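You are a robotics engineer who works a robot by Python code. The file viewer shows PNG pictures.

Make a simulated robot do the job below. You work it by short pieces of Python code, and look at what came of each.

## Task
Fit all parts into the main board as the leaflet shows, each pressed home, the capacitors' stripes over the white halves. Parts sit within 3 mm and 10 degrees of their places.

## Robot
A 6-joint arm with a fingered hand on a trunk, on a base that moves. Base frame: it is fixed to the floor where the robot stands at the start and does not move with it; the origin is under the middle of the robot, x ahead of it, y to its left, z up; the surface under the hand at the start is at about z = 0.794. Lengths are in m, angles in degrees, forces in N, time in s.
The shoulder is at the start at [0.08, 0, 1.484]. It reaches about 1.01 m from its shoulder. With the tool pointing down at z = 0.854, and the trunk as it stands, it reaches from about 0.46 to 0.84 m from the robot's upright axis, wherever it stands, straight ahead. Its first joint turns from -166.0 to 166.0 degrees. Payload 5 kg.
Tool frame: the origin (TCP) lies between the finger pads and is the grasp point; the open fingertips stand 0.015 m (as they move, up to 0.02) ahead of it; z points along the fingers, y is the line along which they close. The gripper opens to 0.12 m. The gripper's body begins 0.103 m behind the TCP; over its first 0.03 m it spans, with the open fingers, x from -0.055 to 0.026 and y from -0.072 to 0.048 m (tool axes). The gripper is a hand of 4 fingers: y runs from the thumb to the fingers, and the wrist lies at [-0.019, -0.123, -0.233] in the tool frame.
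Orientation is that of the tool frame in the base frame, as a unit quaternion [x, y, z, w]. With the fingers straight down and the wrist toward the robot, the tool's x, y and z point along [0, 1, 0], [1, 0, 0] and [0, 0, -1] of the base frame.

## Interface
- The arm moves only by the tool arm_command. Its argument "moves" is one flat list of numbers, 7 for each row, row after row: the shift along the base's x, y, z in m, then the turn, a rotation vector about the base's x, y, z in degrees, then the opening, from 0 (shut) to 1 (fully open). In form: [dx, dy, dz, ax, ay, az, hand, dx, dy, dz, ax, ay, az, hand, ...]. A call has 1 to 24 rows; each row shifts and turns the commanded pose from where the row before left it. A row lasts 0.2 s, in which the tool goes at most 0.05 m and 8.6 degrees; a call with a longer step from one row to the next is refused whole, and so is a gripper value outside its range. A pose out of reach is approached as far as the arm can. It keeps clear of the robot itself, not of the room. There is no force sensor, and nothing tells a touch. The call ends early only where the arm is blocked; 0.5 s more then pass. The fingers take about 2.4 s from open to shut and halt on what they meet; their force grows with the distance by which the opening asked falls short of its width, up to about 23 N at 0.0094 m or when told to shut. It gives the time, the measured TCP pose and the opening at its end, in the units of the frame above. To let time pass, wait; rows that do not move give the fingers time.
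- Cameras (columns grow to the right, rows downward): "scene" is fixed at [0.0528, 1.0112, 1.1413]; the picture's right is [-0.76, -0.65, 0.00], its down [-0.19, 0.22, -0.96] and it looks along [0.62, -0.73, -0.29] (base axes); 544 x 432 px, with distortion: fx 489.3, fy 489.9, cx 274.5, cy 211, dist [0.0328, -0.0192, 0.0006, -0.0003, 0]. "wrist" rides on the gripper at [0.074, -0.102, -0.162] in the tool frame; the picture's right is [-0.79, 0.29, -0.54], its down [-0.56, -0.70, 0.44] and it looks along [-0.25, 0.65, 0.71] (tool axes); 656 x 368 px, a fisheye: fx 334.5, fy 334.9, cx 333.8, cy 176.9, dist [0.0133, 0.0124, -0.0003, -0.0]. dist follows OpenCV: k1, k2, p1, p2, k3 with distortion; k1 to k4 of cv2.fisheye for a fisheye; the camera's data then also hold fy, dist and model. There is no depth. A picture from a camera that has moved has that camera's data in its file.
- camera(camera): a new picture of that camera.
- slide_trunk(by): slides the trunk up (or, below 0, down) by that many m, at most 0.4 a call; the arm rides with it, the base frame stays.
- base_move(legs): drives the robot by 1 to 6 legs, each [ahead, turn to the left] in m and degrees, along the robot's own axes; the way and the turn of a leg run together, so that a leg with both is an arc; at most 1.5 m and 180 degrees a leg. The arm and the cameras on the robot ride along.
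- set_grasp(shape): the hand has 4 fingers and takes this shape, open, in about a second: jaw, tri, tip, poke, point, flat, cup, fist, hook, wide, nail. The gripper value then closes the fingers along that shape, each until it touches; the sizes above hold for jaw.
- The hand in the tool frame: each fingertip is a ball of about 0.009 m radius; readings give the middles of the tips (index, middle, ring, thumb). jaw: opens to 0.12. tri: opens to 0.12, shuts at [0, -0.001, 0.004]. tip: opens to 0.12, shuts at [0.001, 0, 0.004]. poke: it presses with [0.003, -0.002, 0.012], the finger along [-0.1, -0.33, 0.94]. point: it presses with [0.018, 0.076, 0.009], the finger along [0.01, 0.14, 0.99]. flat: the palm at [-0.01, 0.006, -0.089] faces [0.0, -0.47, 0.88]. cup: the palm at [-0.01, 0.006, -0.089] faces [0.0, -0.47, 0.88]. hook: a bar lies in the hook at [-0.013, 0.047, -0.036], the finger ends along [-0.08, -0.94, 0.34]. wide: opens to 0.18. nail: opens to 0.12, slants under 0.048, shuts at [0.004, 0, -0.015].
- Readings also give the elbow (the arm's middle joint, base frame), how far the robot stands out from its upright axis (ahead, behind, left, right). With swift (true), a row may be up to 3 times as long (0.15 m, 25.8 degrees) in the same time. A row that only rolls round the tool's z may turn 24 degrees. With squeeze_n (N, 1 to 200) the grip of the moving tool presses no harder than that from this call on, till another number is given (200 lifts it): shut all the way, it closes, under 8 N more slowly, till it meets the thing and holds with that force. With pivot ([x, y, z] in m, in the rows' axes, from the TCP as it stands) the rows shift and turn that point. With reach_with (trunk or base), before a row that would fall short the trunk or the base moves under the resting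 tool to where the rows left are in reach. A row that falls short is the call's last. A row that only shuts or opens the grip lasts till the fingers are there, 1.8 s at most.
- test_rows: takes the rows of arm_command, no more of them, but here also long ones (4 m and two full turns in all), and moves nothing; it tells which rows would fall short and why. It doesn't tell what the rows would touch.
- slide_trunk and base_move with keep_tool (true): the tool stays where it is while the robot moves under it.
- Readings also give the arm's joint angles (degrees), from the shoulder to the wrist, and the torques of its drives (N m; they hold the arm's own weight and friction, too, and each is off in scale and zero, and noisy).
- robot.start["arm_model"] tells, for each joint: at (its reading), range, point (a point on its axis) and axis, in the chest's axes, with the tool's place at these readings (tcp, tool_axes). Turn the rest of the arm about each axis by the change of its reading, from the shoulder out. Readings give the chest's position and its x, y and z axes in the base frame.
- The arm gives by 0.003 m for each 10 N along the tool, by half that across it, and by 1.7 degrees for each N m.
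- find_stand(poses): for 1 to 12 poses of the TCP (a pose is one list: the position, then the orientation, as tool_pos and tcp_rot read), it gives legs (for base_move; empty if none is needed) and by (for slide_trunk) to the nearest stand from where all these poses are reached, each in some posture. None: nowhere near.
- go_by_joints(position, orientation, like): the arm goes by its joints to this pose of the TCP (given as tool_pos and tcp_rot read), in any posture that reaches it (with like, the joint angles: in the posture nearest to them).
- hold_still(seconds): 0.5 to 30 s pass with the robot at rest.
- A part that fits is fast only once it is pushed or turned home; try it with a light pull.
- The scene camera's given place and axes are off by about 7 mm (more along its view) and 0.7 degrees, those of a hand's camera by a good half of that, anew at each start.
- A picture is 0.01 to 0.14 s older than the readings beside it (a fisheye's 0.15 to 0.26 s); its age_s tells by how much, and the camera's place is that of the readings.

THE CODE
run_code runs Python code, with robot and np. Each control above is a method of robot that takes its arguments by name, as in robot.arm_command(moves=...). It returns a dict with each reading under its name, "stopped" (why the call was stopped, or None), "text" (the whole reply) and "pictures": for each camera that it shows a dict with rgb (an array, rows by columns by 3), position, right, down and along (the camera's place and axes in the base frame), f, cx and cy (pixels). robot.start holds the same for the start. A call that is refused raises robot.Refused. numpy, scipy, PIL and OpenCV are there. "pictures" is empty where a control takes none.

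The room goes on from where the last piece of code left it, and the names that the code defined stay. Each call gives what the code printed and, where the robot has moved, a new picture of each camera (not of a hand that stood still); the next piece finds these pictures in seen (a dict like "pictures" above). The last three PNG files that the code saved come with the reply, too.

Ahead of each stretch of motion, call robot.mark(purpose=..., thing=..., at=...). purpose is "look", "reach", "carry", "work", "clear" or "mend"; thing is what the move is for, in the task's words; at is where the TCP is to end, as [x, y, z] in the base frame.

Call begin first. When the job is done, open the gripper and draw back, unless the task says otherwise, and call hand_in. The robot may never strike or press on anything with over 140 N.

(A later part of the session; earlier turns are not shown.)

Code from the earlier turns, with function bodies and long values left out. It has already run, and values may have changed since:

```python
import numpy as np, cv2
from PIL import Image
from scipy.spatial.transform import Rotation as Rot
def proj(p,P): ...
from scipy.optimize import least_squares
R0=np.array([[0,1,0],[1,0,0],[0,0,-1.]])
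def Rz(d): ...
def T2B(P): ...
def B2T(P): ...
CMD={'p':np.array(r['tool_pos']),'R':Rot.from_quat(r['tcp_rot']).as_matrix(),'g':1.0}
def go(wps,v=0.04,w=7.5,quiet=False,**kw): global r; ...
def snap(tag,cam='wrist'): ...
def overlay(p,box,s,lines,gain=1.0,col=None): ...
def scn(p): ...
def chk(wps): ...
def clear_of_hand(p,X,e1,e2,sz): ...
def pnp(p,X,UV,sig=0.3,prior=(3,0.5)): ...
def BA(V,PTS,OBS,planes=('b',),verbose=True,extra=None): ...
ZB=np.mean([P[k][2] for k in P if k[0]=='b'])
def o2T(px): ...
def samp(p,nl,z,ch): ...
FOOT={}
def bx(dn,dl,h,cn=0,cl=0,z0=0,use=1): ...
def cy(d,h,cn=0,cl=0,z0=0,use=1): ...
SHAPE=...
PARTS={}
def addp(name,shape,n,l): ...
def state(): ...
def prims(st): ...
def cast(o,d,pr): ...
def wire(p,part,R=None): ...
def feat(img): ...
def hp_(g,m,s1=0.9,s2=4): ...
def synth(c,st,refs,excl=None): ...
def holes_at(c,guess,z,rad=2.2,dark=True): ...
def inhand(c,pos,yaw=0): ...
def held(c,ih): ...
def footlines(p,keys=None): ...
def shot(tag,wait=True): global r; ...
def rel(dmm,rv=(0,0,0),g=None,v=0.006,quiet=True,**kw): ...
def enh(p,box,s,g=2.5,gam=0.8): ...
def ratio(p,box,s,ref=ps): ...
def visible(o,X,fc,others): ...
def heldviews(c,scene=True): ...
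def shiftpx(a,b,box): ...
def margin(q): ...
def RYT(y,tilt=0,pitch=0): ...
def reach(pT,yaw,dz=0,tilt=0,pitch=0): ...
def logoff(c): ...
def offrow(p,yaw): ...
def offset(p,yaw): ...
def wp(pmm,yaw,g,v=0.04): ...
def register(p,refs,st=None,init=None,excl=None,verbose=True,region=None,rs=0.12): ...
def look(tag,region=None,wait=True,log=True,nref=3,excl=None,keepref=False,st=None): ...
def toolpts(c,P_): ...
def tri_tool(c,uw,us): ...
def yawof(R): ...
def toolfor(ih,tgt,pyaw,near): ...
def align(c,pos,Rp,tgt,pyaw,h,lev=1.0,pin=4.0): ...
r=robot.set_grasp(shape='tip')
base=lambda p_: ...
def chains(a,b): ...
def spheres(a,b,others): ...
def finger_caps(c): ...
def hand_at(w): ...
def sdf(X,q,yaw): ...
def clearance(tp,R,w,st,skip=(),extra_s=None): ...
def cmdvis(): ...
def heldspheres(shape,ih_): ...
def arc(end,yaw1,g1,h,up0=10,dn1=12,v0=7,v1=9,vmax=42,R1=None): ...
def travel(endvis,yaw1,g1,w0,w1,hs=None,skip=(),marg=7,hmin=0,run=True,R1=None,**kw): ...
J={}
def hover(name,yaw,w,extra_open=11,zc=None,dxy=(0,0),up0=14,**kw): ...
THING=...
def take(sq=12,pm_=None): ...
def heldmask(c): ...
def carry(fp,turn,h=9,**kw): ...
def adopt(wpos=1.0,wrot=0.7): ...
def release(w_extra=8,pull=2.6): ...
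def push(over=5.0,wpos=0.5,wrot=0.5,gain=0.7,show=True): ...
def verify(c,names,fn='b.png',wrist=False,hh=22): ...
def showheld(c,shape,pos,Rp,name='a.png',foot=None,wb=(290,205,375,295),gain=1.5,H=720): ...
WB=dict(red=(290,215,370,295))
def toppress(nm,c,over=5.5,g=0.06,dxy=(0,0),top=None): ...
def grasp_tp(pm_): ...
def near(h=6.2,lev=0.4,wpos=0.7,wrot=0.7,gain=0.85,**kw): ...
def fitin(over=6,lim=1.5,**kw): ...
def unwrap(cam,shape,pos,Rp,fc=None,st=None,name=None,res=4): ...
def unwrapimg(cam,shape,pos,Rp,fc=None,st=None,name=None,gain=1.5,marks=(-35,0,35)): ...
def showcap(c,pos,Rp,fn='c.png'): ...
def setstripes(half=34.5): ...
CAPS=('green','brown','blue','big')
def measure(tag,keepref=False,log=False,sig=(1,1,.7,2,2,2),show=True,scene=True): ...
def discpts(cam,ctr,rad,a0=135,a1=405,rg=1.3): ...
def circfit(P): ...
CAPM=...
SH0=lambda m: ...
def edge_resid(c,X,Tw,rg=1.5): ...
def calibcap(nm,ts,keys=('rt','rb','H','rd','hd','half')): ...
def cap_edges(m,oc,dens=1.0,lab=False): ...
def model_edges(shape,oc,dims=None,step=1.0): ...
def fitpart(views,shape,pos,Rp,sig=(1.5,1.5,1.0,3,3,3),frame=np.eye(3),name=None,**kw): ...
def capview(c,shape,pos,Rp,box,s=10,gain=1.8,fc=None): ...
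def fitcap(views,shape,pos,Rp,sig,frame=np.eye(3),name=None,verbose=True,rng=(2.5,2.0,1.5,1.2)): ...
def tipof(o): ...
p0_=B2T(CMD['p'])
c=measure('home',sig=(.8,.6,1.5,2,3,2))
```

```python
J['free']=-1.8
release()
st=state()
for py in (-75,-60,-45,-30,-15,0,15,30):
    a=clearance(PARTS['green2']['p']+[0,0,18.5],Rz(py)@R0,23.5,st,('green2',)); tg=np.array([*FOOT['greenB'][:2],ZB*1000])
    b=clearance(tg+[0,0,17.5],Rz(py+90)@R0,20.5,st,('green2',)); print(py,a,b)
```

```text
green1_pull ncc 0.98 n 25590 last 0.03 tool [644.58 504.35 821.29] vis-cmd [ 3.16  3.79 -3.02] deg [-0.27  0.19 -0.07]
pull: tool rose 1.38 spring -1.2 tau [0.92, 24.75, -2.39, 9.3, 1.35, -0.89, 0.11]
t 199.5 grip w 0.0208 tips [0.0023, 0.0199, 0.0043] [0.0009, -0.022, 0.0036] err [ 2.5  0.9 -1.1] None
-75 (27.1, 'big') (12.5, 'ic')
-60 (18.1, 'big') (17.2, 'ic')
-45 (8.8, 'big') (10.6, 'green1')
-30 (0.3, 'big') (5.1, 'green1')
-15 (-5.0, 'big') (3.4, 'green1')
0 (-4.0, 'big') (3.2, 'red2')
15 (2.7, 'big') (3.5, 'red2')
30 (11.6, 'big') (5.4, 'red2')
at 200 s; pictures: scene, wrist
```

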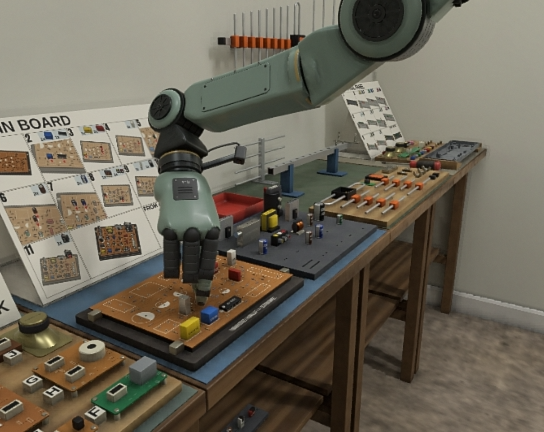

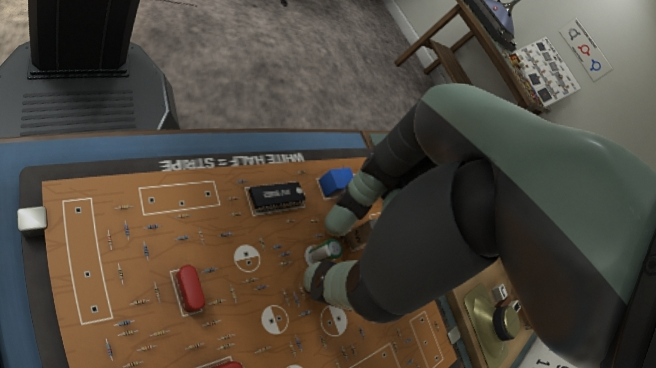

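```python
for nm,d in (('brown1',(-0.25,-0.2)),('blue1',(-0.53,0.2)),('blue2',(-0.32,0.05)),('green2',(-0.3,-0.1)),('brown2',(-0.3,-0.1))): PARTS[nm]['p']=PARTS[nm]['p']+[*d,0]
c=hover('green2',-60,12.5)
verify(c,['green1'])
Image.fromarray(capview(c,'green',J['pm'],np.eye(3),(285,220,355,290),8,fc=finger_caps(c))).save('c.png')
```

```text
h 847 rows 27 ends [1.4, 10.3]
ik ok True lo [  -5.    4.    0.   35.  -21. -103. -132.] hi [ 30.  38.   0.  92.  39. -59.  37.]
t 206.2 T [0.6318 0.0428 0.8311] err mm [ 1.5  1.5 -1.4] deg [ 0.15 -0.2   0.51] w 0.0224 tau [0.88, 16.54, -2.55, 13.01, -0.36, 1.3, 0.24]
green2_hover ncc 0.91 n 30263 last 0.04 tool [631.63  42.91 829.95] vis-cmd [ 1.29  1.64 -2.51] deg [ 0.28 -0.04  0.52]
fit [ 0.13  0.57 -0.2   0.   -0.02 -0.08] +- [0.06 0.19 0.25 0.2  0.19 0.47] n [90, 92] cost 19.7
part [630.82  44.07 793.3 ] map [630.69  43.49 793.5 ]
seat green1 [ 0.05 -0.01  0.39] [-0.2 -0.   0. ] 0.17
at 207 s; pictures: scene, wrist, b.png, c.png
```

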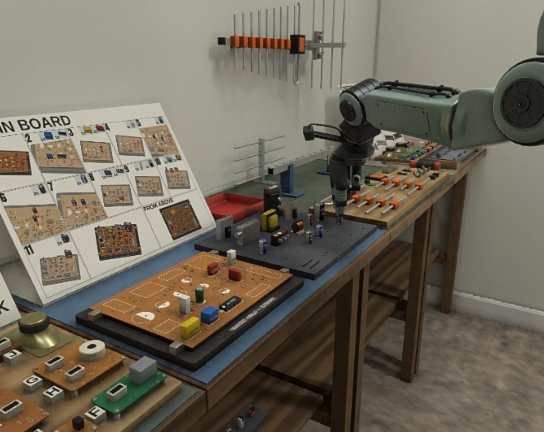

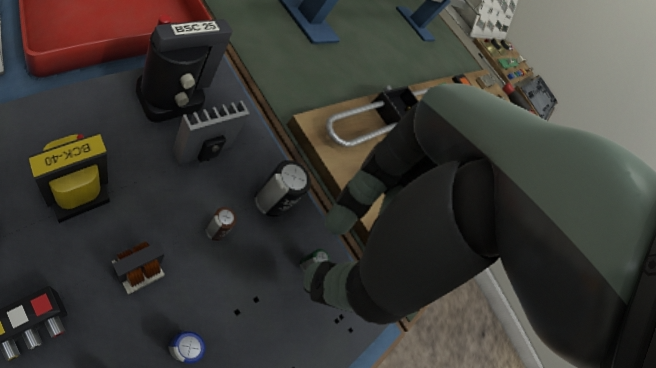

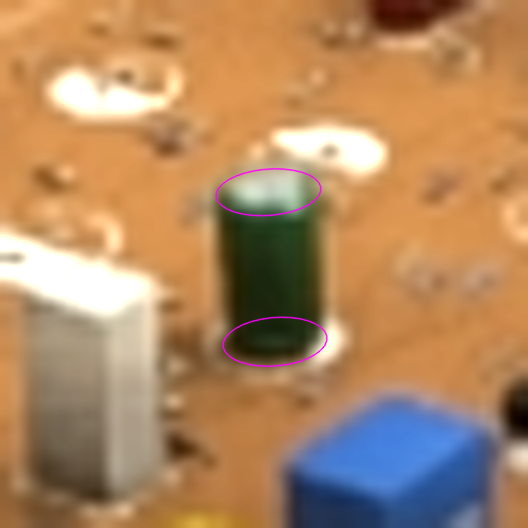

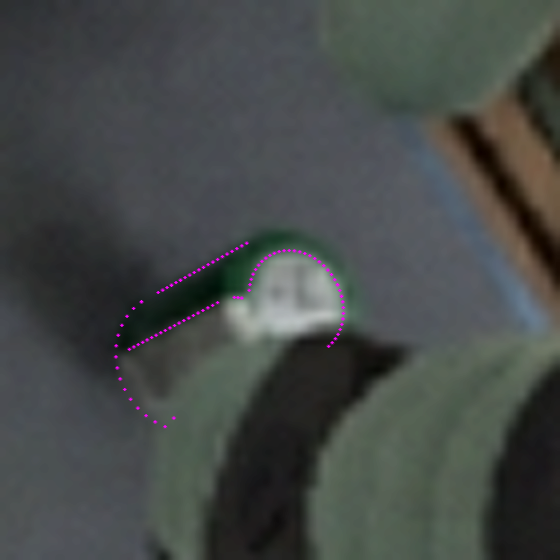

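```python
def grasp_tp(pm_): return pm_+[*J['dxy'],J['zc']+4.5]-Rz(J['yaw'])@R0@([1.3,-1.6,0] if J['shape'] in CAPS else [1.2,-0.8,0])-[0.6,0,0]
def tipof(o): return (o[0]+o[1]@[0,0,-4.5]-J['tgt']).round(2)
def measure(tag,keepref=False,log=False,sig=(1,1,.7,2,2,2),show=True,scene=True):
    c=look(J['name']+'_'+tag,excl=heldmask(J['hover']),keepref=keepref,log=log); pos,Rp=held(c,J['ih']); sh=J['shape']
    if sh in CAPS: sig=(sig[0],min(sig[1],.6),sig[2],sig[3]*1.5,sig[4]*1.5,sig[5]*3)
    o=fitpart(heldviews(c,scene),sh,pos,Rp,sig=sig,frame=c['tR'],name=J['name']); J['c']=c; J['fit']=o; J['pred']=(pos,Rp); J.setdefault('all',{})[tag]=c
    print('pred',(pos-J['tgt']).round(2),'fit',(o[0]-J['tgt']).round(2),'rot',np.degrees(Rot.from_matrix(o[1]@Rz(-J['turn'])).as_rotvec()).round(1),'pin tips',tipof(o),'tips',c['tips'][0],c['tips'][3],'tau',r['joint torques'])
    if show:
        if sh in CAPS:
            ctr=o[0]+[0,0,SHAPE[sh][0][4]/2-3]; u=proj(c,T2B(ctr/1000))[0].round().astype(int); k=35 if sh!='big' else 50; s_=scn(c['scene']); v=proj(s_,T2B(ctr/1000))[0].round().astype(int); k2=20 if sh!='big' else 28; ims=[]
            for cam,box in((c,(u[0]-k,u[1]-k,u[0]+k,u[1]+k)),(s_,(v[0]-k2,v[1]-k2,v[0]+k2,v[1]+k2))):
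                s=700//(box[2]-box[0]); im=capview(cam,sh,o[0],o[1],box,s,fc=finger_caps(c))
                for l in footlines(cam,[J['fp']]): cv2.polylines(im,[(((np.array(l)-box[:2]+.5)*s-.5)*16).astype(np.int32)],False,(0,255,0),1,cv2.LINE_AA,4)
                ims.append(cv2.resize(im,(680,680)))
            Image.fromarray(np.hstack(ims)).save('a.png')
        else: showheld(c,sh,o[0],o[1],foot=J['fp'],wb=WB.get(sh,(285,205,375,305)),gain=1.8)
    return c
take(12)
c=carry('greenB',90)
```

```text
corr [ -1.8  -1.2 -18. ]
t 208.7 grip w 0.0085 tips [0.0024, 0.0111, 0.005] [-0.0001, -0.0145, 0.0027] err [ 2.4  1.  -0.8] None
green2_grip ncc 0.99 n 33580 last 0.03 tool [630.53  41.3  812.43] vis-cmd [ 1.99  1.2  -2.08] deg [ 0.3  -0.07  0.54]
fit [ 0.03  0.24 -0.   -0.3   1.4  -0.79] +- [0.09 0.23 0.27 1.03 0.67 1.21] n [79, 32] cost 10.2
in hand [ 1.2  -2.25 18.94]
h 855 rows 17 ends [21.1, 21.2]
ik ok True lo [ -1.  -2.   0.  78. -21. -65. -33.] hi [ 30.  11.   0. 101.  19. -58.  37.]
t 212.5 T [0.6391 0.4558 0.8315] err mm [ 3.4  0.6 -1. ] deg [0.22 0.13 0.22] w 0.0063 tau [0.9, 12.01, -3.22, 12.53, 1.11, 1.33, 0.18]
green2_over ncc 0.95 n 17034 last 0.05 tool [640.79 455.77 830.66] vis-cmd [ 5.08  0.49 -1.82] deg [0.33 0.08 0.08]
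fit [-0.82  0.6  -0.64  0.77 -2.06  1.55] +- [0.15 0.18 0.32 1.23 0.87 1.8 ] n [51, 39] cost 9.0
pred [ 3.62 -0.13  8.33] fit [ 4.65 -1.05  8.98] rot [-3.3 -0.9 -1.5] pin tips [ 4.72 -1.31  4.49] tips [0.0024, 0.0111, 0.005] [0.0005, -0.0131, 0.0039] tau [0.96, 12.15, -2.82, 12.89, 0.85, 1.26, 0.18]
at 213 s; pictures: scene, wrist, a.png
```

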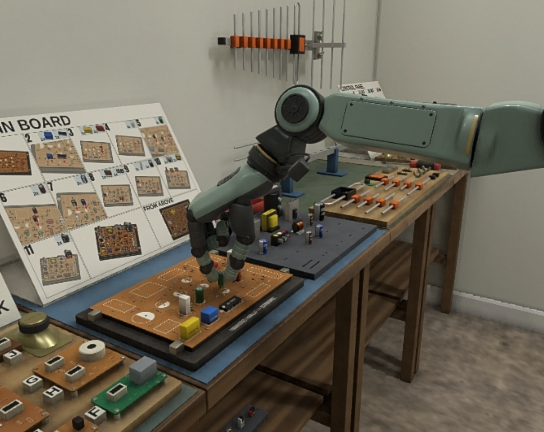

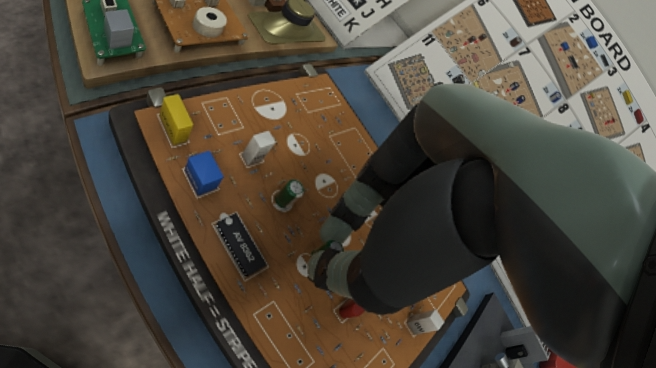

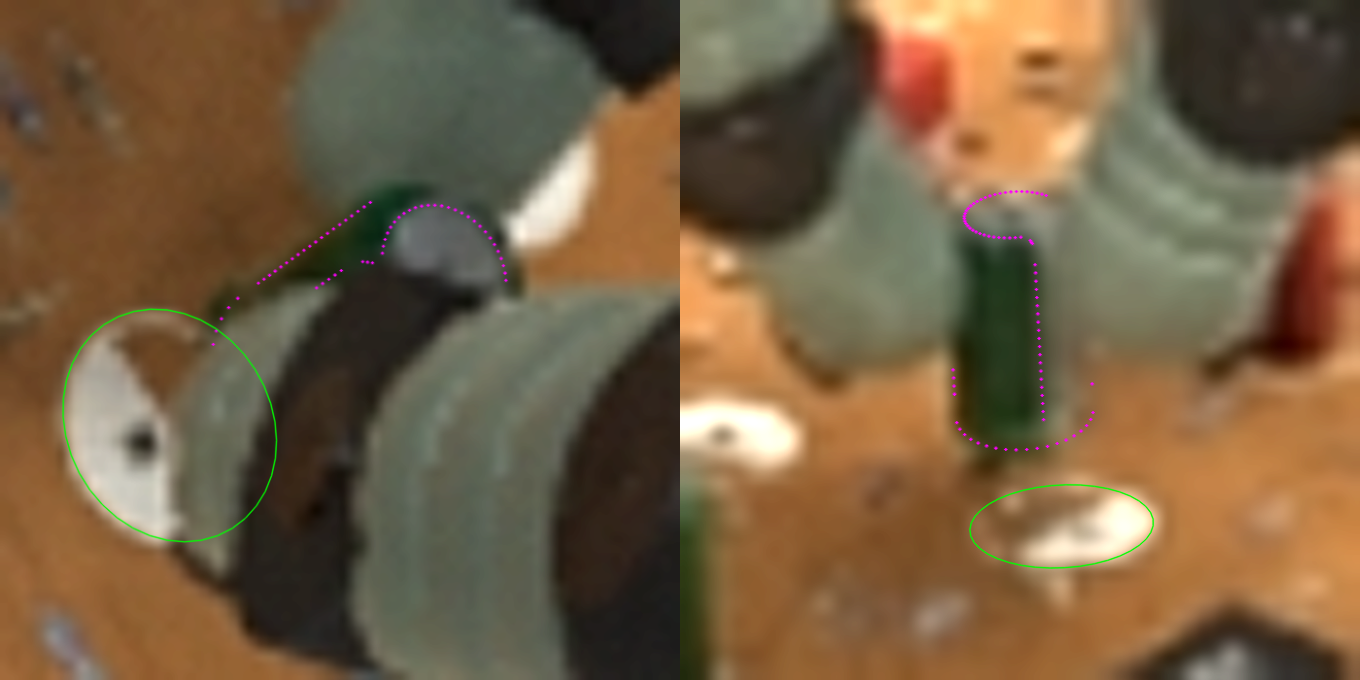

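```python
def spring(c): return c['tp'][2]-B2T(c['cmd'][0])[2]*1000-J['free']
def enter(wpos=0.6,wrot=0.5,gain=0.75,show=True,h1=0.0):
    P_,R_=adopt(wpos,wrot); c=J['c']; robot.mark(purpose='work',thing=THING[J['shape']],at=[float(x) for x in T2B((c['tp']+J['tgt']-P_)/1000)])
    h=P_[2]-J['tgt'][2]; pc,Rc,d,rv=align(c,P_,R_,J['tgt'],J['turn'],h-0.7,lev=0,pin=4.5); print('last corr',d.round(2),rv.round(1))
    pc=pc-np.r_[d[:2],0]*(1-gain)/1000; J['free']=c['tp'][2]-B2T(c['cmd'][0])[2]*1000
    go([(pc,Rc,0,0.002),(pc+np.array([0,0,-(h-0.7)+h1])/1000,Rc,0,0.002)],w=3,quiet=True)
    c=measure('in',sig=(.8,.6,1.0,1.5,2,1.5),show=show); z=J['pred'][0][2]-J['tgt'][2]; print('entered to %.1f spring %.1f'%(z,spring(c))); return z
def home(over=6,show=True):
    z=J['pred'][0][2]-J['tgt'][2]; rel([0,0,-(z+over-spring(J['c']))],v=0.002); c=measure('home',sig=(.6,.6,1.5,2,2,2),show=show); J['home']=c
    ok=J['pred'][0][2]-J['tgt'][2]<0.2 and J['fit'][0][2]-J['tgt'][2]<0.8; print('spring %.1f'%spring(c),'SEATED' if ok else 'NOT SEATED'); return ok
def fitin2(lev=0.5,lim=1.3,zin=3.1,**kw):
    near(show=False,lev=lev,wpos=0.8,**kw); e=(tipof(J['fit'])+tipof(J['pred']))/2
    if np.hypot(*e[:2])>lim: near(h=5.9,lev=0,wpos=0.6,gain=0.7,show=False)
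    if enter()>zin: print('NOT IN'); return False
    return home()
ok=fitin2()
if ok: release()
```

```text
align [-4.36  0.58 -2.65] [1.3 0.4 1. ]
green2_near ncc 0.98 n 16781 last 0.04 tool [637.1  456.29 828.28] vis-cmd [ 5.09  0.53 -1.55] deg [ 0.22 -0.05  0.21]
fit [-0.15  0.22  0.12  1.96 -2.53  4.12] +- [0.13 0.15 0.25 1.11 0.72 1.69] n [58, 40] cost 8.1
pred [0.68 0.02 6.47] fit [ 0.8  -0.78  6.38] rot [-4.7 -0.1 -3.9] pin tips [ 0.79 -1.14  1.9 ] tips [0.0024, 0.0111, 0.005] [0.0005, -0.0131, 0.0039] tau [0.61, 12.37, -3.05, 12.37, 1.2, 1.19, 0.23]
last corr [-0.81  0.76 -0.71] [0.  0.  1.9]
green2_in ncc 0.98 n 16295 last 0.04 tool [636.8  457.35 826.04] vis-cmd [5.4  1.02 2.63] deg [ 0.23 -0.27  0.26]
fit [ 0.04  0.35 -0.75  3.95 -2.42  1.64] +- [0.15 0.16 0.27 1.17 0.95 1.67] n [55, 39] cost 11.8
pred [0.55 0.54 4.17] fit [ 0.31 -0.27  5.03] rot [-7.3  1.4 -1.5] pin tips [ 0.2  -0.84  0.56] tips [0.0024, 0.0111, 0.005] [0.0005, -0.0131, 0.0039] tau [0.45, 9.03, -2.78, 8.28, 0.29, 0.55, 0.06]
entered to 4.2 spring 4.2
NOT IN
at 216 s; pictures: scene, wrist, a.png
```

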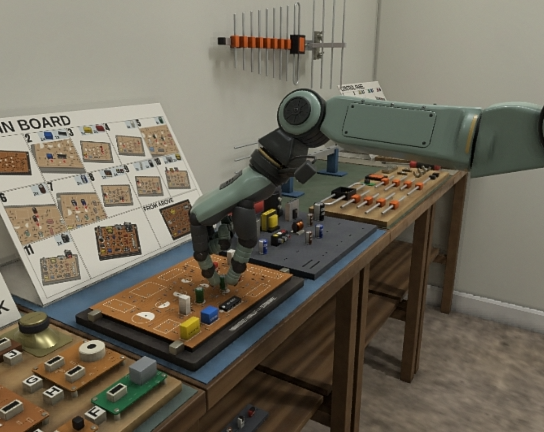

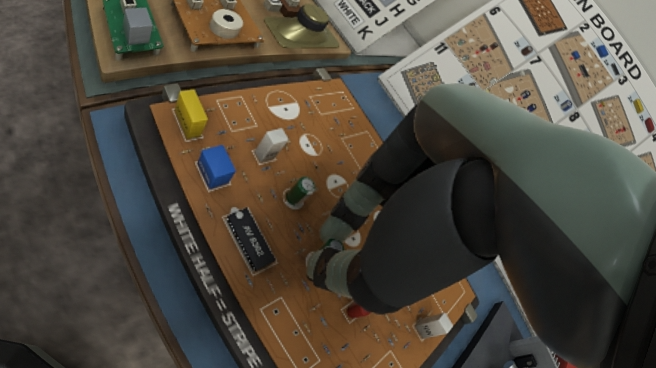

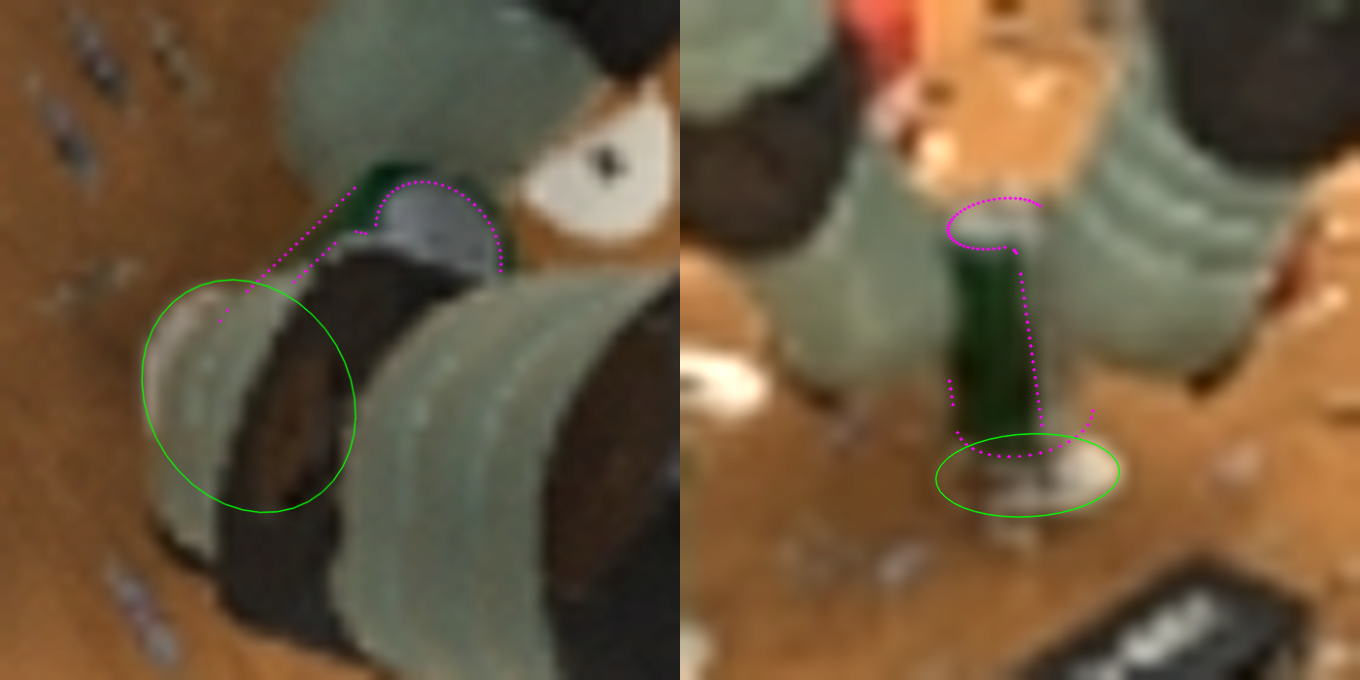

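```python
cs=[J['grip'],J['all']['over'],J['all']['near'],J['all']['in']]
top=[overlay(c,(295,228,350,283),7,[],2.3) for c in cs]; bot=[]
for c in cs:
    s_=scn(c['scene']); v=proj(s_,T2B((c['tp']+[0,0,-9])/1000))[0].round().astype(int); bot.append(cv2.resize(overlay(s_,(v[0]-16,v[1]-16,v[0]+16,v[1]+16),12,[],1.8),(385,385)))
Image.fromarray(np.vstack([np.hstack(top),np.hstack(bot)])).save('b.png')
```

```text
at 216 s; pictures: b.png
```

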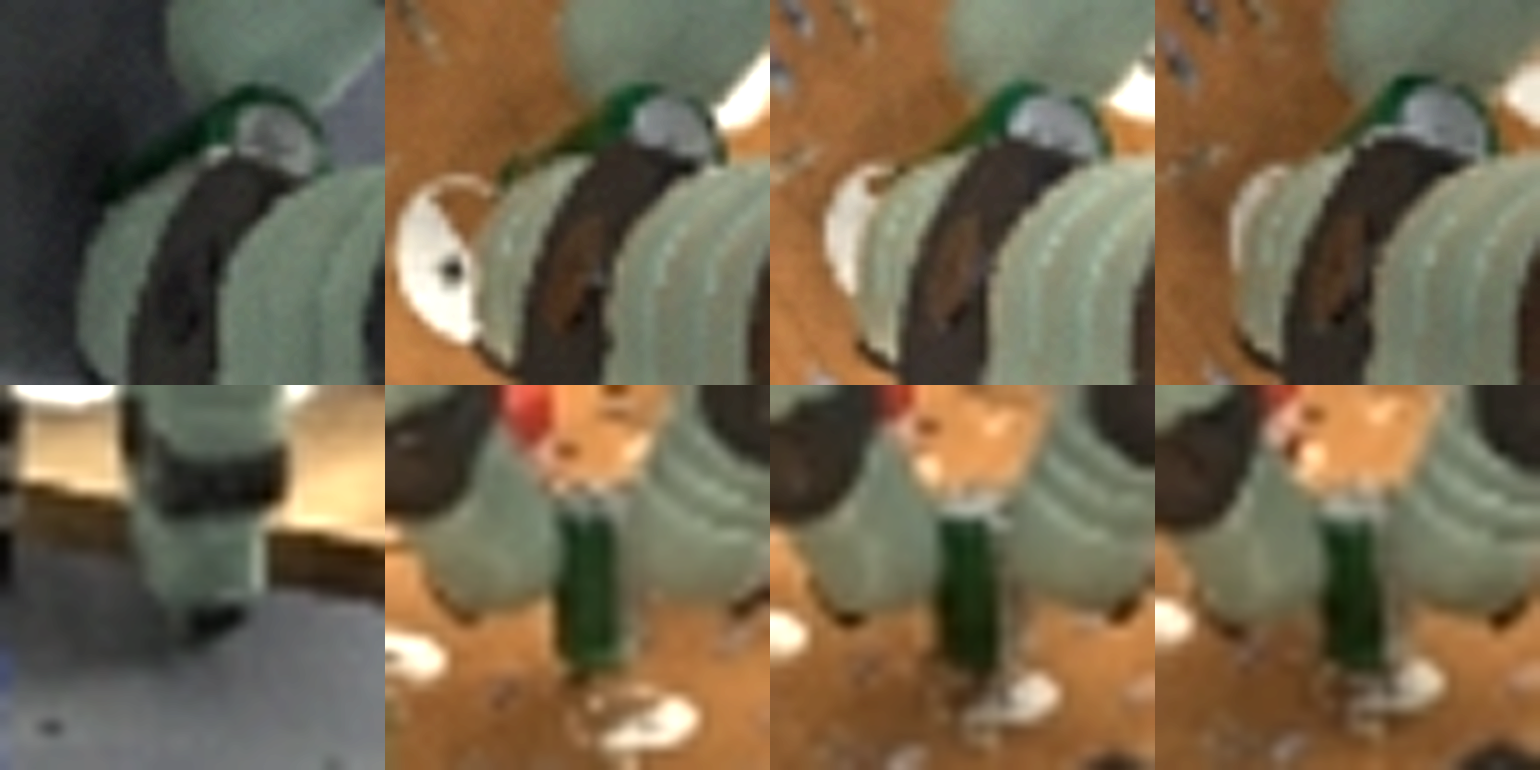

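```python
FM={'w':0.9,'s':-1.0}
def fitcap(views,shape,pos,Rp,sig,frame=np.eye(3),name=None,verbose=True,rng=(2.5,2.0,1.5,1.2)):
    m=CAPM[shape]; mid=np.array([0,0,J.get('zc',m['H']*0.65)+2]); x=np.zeros(6)
    def pose(x):
        R=Rot.from_rotvec(np.radians(frame@x[3:])).as_matrix()@Rp; return pos+Rp@mid+frame@x[:3]-R@mid,R
    for rg in rng:
        p_,R_=pose(x); data=[]
        for c,fc,st in views:
            o=B2T(c['position'])*1000; Pm,Tm,K=cap_edges(m,R_.T@(o-p_),lab=True); X=p_+Pm@R_.T; isscene=c['rgb'].shape[1]==544
            # spheres nearer than the point hide it with a margin; the finger behind the part does not
            dd=np.linalg.norm(fc[0]-o,axis=1)-np.linalg.norm(p_+R_@mid-o); fr=dd<(3 if isscene else 0)
            fc=(fc[0][fr],fc[1][fr]+(FM['s'] if isscene else FM['w'])) if fr.any() else None
            ok=visible(o,X,fc,[q for q in prims(st) if q[0] in PARTS and q[0]!=name] if st else None)&((K!=0)|(m['Rn']>7))
            if p_[1]>330: ok&=~((K==1)&(np.abs(np.degrees(np.arctan2(Pm[:,0],Pm[:,1])))<m['half']+4))
            if isscene: ok&=(K!=4)&(K!=5)
            Pm,Tm,X,K=Pm[ok],Tm[ok],X[ok],K[ok]
            if len(Pm)<3: continue
            ut,nr,w=edge_resid(c,X,Tm@R_.T,rg*(0.7 if isscene else 1)); sc=np.linalg.norm(proj(c,T2B((X+0.1*Tm@R_.T)/1000))-proj(c,T2B(X/1000)),axis=1)
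            data.append((c,Pm,ut,nr,w*np.sqrt(np.minimum(sc*10,1.3)/2.5)*(1.3 if isscene else 1)))
        def f(x):
            p_,R_=pose(x); res=[]
            for c,Pm,ut,nr,w in data:
                e=((proj(c,T2B((p_+Pm@R_.T)/1000))-ut)*nr).sum(1)/0.4; res.append(w*np.sign(e)*np.sqrt(2*np.log1p(e*e/2)))
            return np.concatenate(res+[x/np.array(sig)])
        s=least_squares(f,x); x=s.x
    cov=np.linalg.inv(s.jac.T@s.jac); p_,R_=pose(x); J['dbg']=[(c,proj(c,T2B((p_+Pm@R_.T)/1000)),ut,w) for c,Pm,ut,nr,w in data]
    if verbose: print('fit',x.round(2),'+-',np.sqrt(np.diag(cov)).round(2),'n',[int((d[4]>0.1).sum()) for d in data],'cost %.1f'%s.cost)
    return pose(x)+(s.cost/sum((d[4]**2).sum() for d in data),)
def dbgview(i,box,s,gain=2.2):
    if i>=len(J['dbg']): return np.zeros(((box[3]-box[1])*s,(box[2]-box[0])*s,3),np.uint8)
    c,u,ut,w=J['dbg'][i]; im=overlay(c,box,s,[],gain)
    for a,b,ww in zip(u,ut,w):
        f_=lambda p:tuple(int(v) for v in ((p-box[:2]+.5)*s-.5)*16)
        cv2.circle(im,f_(a),14,(255,0,255),-1,cv2.LINE_AA,4)
        if ww>0.1: cv2.circle(im,f_(b),14,(255,255,0),-1,cv2.LINE_AA,4)
    return im
c=J['grip']; o=fitpart(heldviews(c),'green',J['pm'],np.eye(3),sig=(1,1,.2,1.5,1.5,2),frame=c['tR'],name='green2'); ih=(c['tR'].T@(o[0]-c['tp']),c['tR'].T@o[1]); print('ih',ih[0].round(2))
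top=[dbgview(0,(295,228,350,283),7)]; bot=[top[0]*0]
for c in cs[1:]:
    pos,Rp=held(c,ih); o=fitpart(heldviews(c),'green',pos,Rp,sig=(1,.7,.7,4,6,6),frame=c['tR'],name='green2')
    print(c['tag'],'ih',(c['tR'].T@(o[0]-c['tp'])).round(2),'bottom',(o[0]-J['tgt']).round(2),'tip',tipof(o),'rot',np.degrees(Rot.from_matrix(o[1]@Rz(-90)).as_rotvec()).round(1))
    s_=scn(c['scene']); v=proj(s_,T2B((c['tp']+[0,0,-9])/1000))[0].round().astype(int)
    top.append(dbgview(0,(295,228,350,283),7)); bot.append(cv2.resize(dbgview(1,(v[0]-16,v[1]-16,v[0]+16,v[1]+16),12,1.8),(385,385)))
Image.fromarray(np.vstack([np.hstack(top),np.hstack(bot)])).save('b.png')
```

```text
fit [ 0.14 -0.16 -0.    0.64 -1.42  0.87] +- [0.13 0.16 0.19 0.96 0.75 1.22] n [73, 29] cost 8.6
ih [ 1.12 -2.29 18.94]
fit [-0.82  0.77 -0.82  0.73 -1.67 -0.38] +- [0.17 0.23 0.37 1.42 0.92 2.61] n [46, 34] cost 9.2
green2_over ih [-0.16 -1.72 18.09] bottom [ 4.79 -1.02  9.18] tip [ 4.84 -1.26  4.68] rot [-3.1 -0.7  0.4]
fit [-0.83  0.93 -0.15  2.7  -5.23  3.42] +- [0.16 0.2  0.31 1.38 1.09 2.14] n [47, 40] cost 5.6
green2_near ih [-1.13 -2.19 18.66] bottom [ 1.16 -1.19  6.19] tip [ 1.19 -1.66  1.71] rot [-6.  -0.5 -2.3]
fit [-0.4   1.03 -1.23  5.73 -3.21  5.84] +- [0.15 0.19 0.29 1.36 1.15 1.64] n [55, 38] cost 11.1
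green2_in ih [-0.07 -2.95 17.56] bottom [-0.24  0.24  5.05] tip [-0.47 -0.22  0.58] rot [-5.9  2.8 -2.6]
at 216 s; pictures: b.png
```

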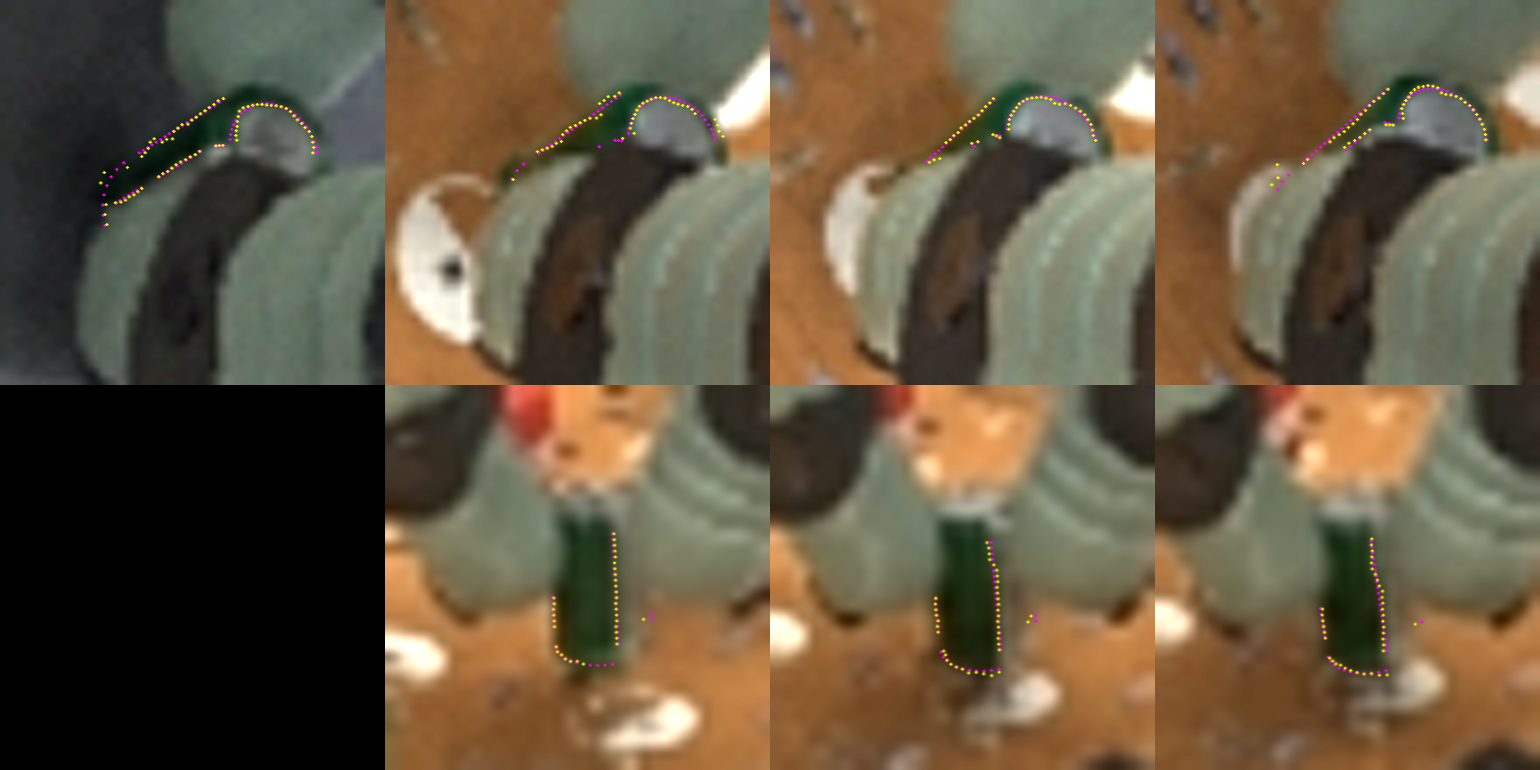

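```python
def avgpic(cam,n=10):
    ims=[robot.camera(camera=cam)['pictures'][cam]['rgb'].astype(np.float32) for i in range(n)]; return np.array(ims)
aw=avgpic('wrist'); as_=avgpic('scene')
print('noise',aw.std(0).mean(),as_.std(0).mean(),[round(float(a.mean()),1) for a in aw])
J['stuckavg']=(aw.mean(0),as_.mean(0))
c=J['c']; c2=dict(c,rgb=aw.mean(0)); s_=scn(c['scene']); v=proj(s_,T2B((c['tp']+[0,0,-9])/1000))[0].round().astype(int)
Image.fromarray(np.vstack([np.hstack([overlay(x,(295,228,350,283),10,[],2.3) for x in(c,c2)]),np.hstack([cv2.resize(overlay(x,(v[0]-16,v[1]-16,v[0]+16,v[1]+16),12,[],1.8),(550,550)) for x in(s_,dict(s_,rgb=as_.mean(0)))])])).save('b.png')
```

```text
noise 3.6863306 0.70618755 [71.1, 67.7, 75.1, 70.1, 71.3, 76.5, 77.2, 70.7, 75.6, 79.6]
at 216 s; pictures: b.png
```

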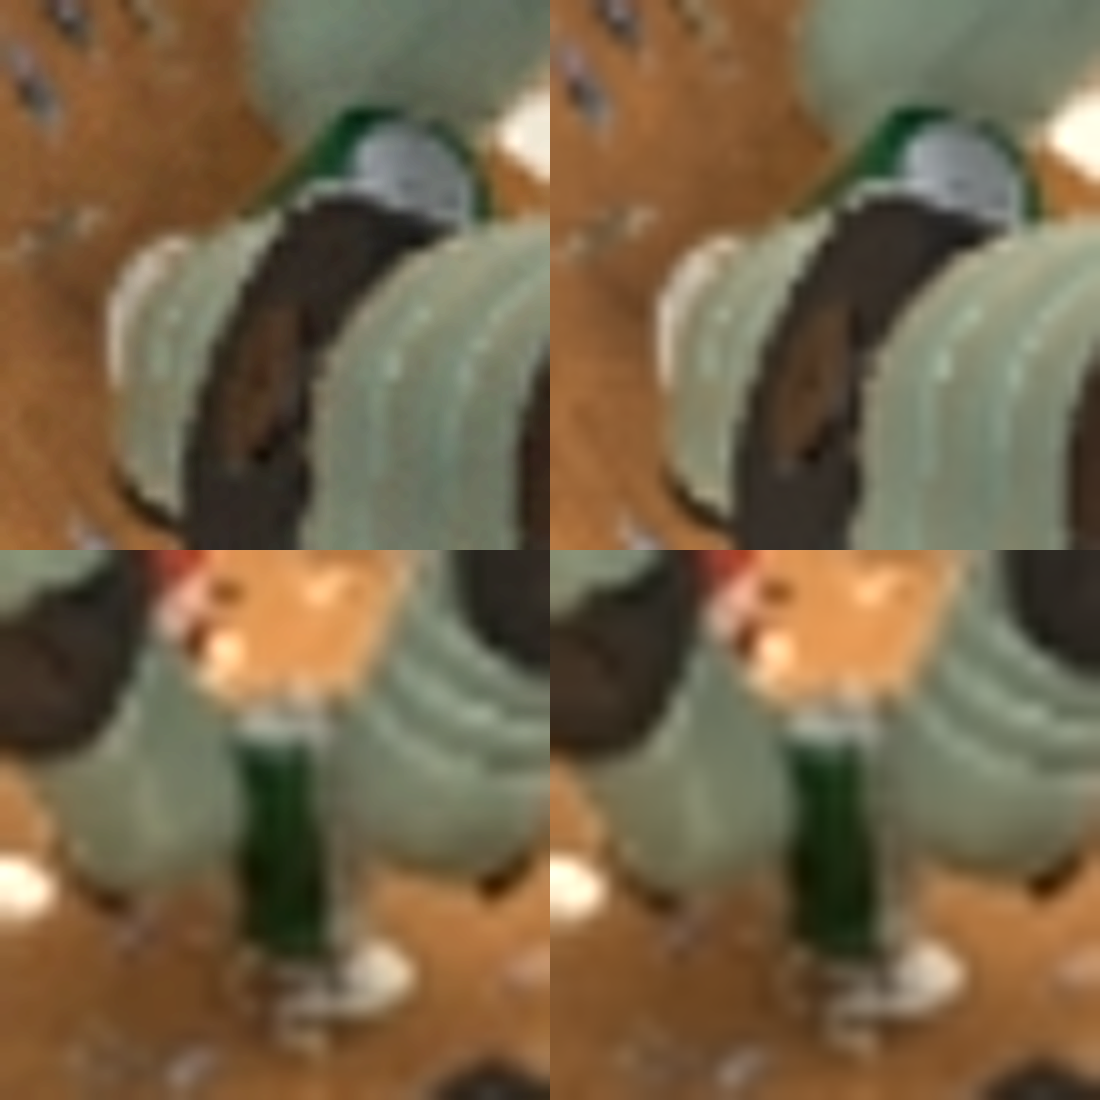

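```python
def shot(tag,wait=True):
    global r
    if wait: r=robot.hold_still(seconds=0.5)
    p=snap(tag); p['scene']=robot.camera(camera='scene')['pictures']['scene']; p['cmd']=(CMD['p'].copy(),CMD['R'].copy())
    if NAVG>1:
        p['rgb']=np.clip(avgpic('wrist',NAVG).mean(0)+0.5,0,255).astype(np.uint8)
    return p
NAVG=8
robot.mark(purpose='mend',thing=THING['green'],at=[float(x) for x in T2B((J['c']['tp']+[-0.3,-1.4,0])/1000)])
rel([-0.4,-1.8,0],v=0.001)
c=measure('right',sig=(.8,.6,1.0,3,3,1.5)); print('spring',spring(c))
s_=scn(c['scene']); v=proj(s_,T2B((c['tp']+[0,0,-9])/1000))[0].round().astype(int)
Image.fromarray(np.hstack([overlay(c,(295,228,350,283),10,[],2.3),cv2.resize(overlay(s_,(v[0]-16,v[1]-16,v[0]+16,v[1]+16),12,[],1.8),(550,550))])).save('b.png')
```

```text
green2_right ncc 0.98 n 16345 last 0.02 tool [636.05 455.64 824.15] vis-cmd [5.05 1.1  0.75] deg [ 0.27 -0.32  0.28]
fit [-0.85  0.88  0.34  2.55 -5.03 -1.79] +- [0.2  0.21 0.35 1.51 1.43 1.82] n [42, 38] cost 9.7
pred [-0.18 -1.16  2.28] fit [ 1.29 -2.89  2.1 ] rot [-8.6 -1.5  1.9] pin tips [ 1.42 -3.56 -2.35] tips [0.0024, 0.0111, 0.005] [0.0005, -0.0131, 0.0039] tau [0.96, 9.08, -2.85, 9.28, 0.25, 0.42, 0.0]
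spring 2.2957592162131277
at 217 s; pictures: scene, wrist, a.png, b.png
```

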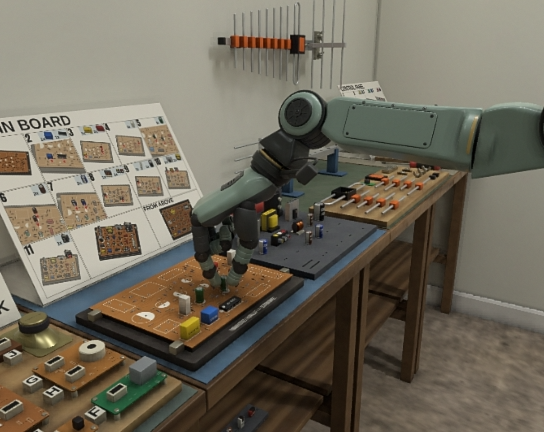

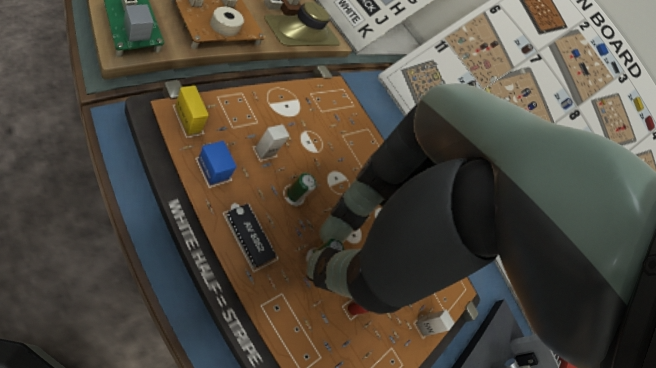

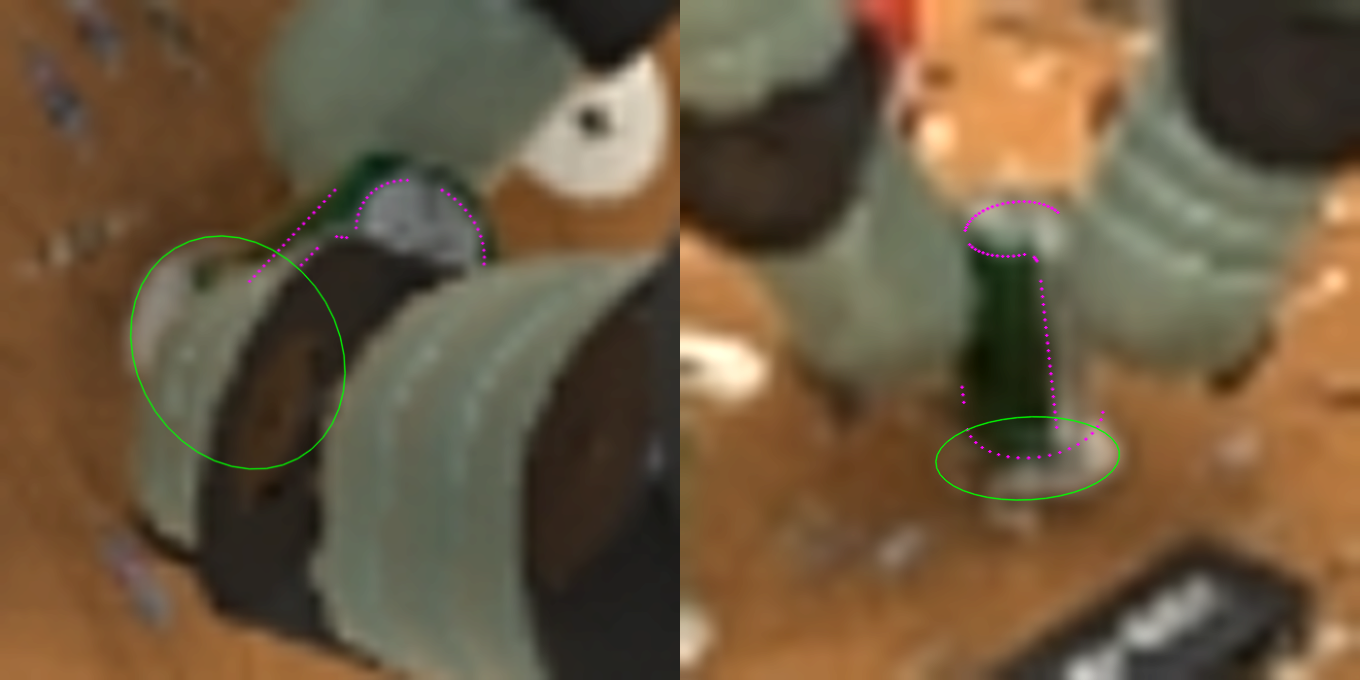

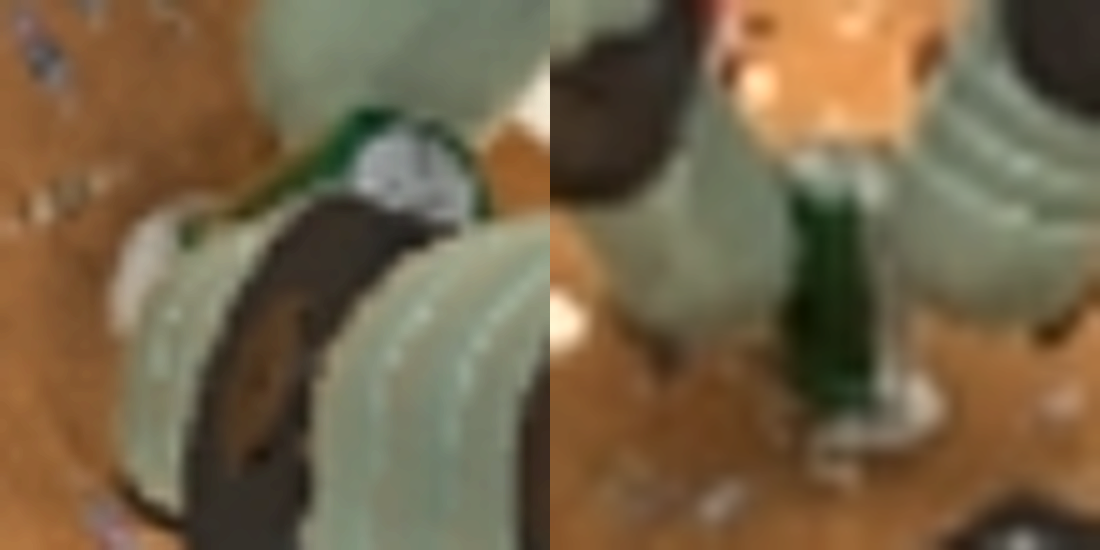

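```python
o=fitpart(heldviews(c),'green',J['tgt']+[0,0,2.8],Rz(90),sig=(.7,.7,.7,2,2,4),frame=c['tR'],name='green2')
print((o[0]-J['tgt']).round(2),np.degrees(Rot.from_matrix(o[1]@Rz(-90)).as_rotvec()).round(1),'top',(o[0]+o[1]@[0,0,20.5]-J['tgt']).round(2))
J['pred']=(J['tgt']+[0,0,2.4],Rz(90)); J['ih']=(c['tR'].T@(J['pred'][0]-c['tp']),c['tR'].T@Rz(90)); print(J['ih'][0])
robot.mark(purpose='work',thing=THING['green'],at=[float(x) for x in T2B((c['tp']+[0,0,-2.5])/1000)])
ok=home()
if ok: release()
```

```text
fit [-0.34  0.12  0.31  2.04 -2.66 -2.5 ] +- [0.15 0.19 0.3  1.14 0.92 1.79] n [49, 39] cost 8.3
[ 0.28 -1.14  2.51] [-3.3  0.1  2.5] top [ 0.29  0.06 22.97]
[ 0.56661353 -1.32373463 18.36365117]
green2_home ncc 0.98 n 16471 last 0.02 tool [636.52 455.57 820.33] vis-cmd [5.52 1.04 3.04] deg [ 0.25 -0.31  0.24]
fit [ 0.45 -1.07 -2.02  1.17 -1.    2.95] +- [0.15 0.18 0.3  1.21 0.91 1.53] n [57, 40] cost 10.2
pred [ 0.47 -0.07 -1.41] fit [-0.81 -0.77  0.61] rot [-1.5  0.5 -3. ] pin tips [-0.85 -0.89 -3.89] tips [0.0034, 0.0115, 0.0051] [0.0005, -0.0131, 0.0039] tau [0.43, 7.83, -2.83, 8.28, 0.44, 0.43, -0.02]
spring 4.6 SEATED
green2_pull ncc 0.98 n 16303 last 0.05 tool [635.56 455.51 821.31] vis-cmd [ 4.56  0.98 -3.17] deg [ 0.2  -0.16  0.23]
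pull: tool rose 0.98 spring -1.6 tau [0.59, 10.79, -2.69, 12.01, 1.39, 0.58, 0.21]
t 221.3 grip w 0.0217 tips [0.0017, 0.0186, 0.0039] [-0.0003, -0.0201, 0.0036] err [ 2.2  1.8 -1.8] None
at 221 s; pictures: scene, wrist, a.png
```

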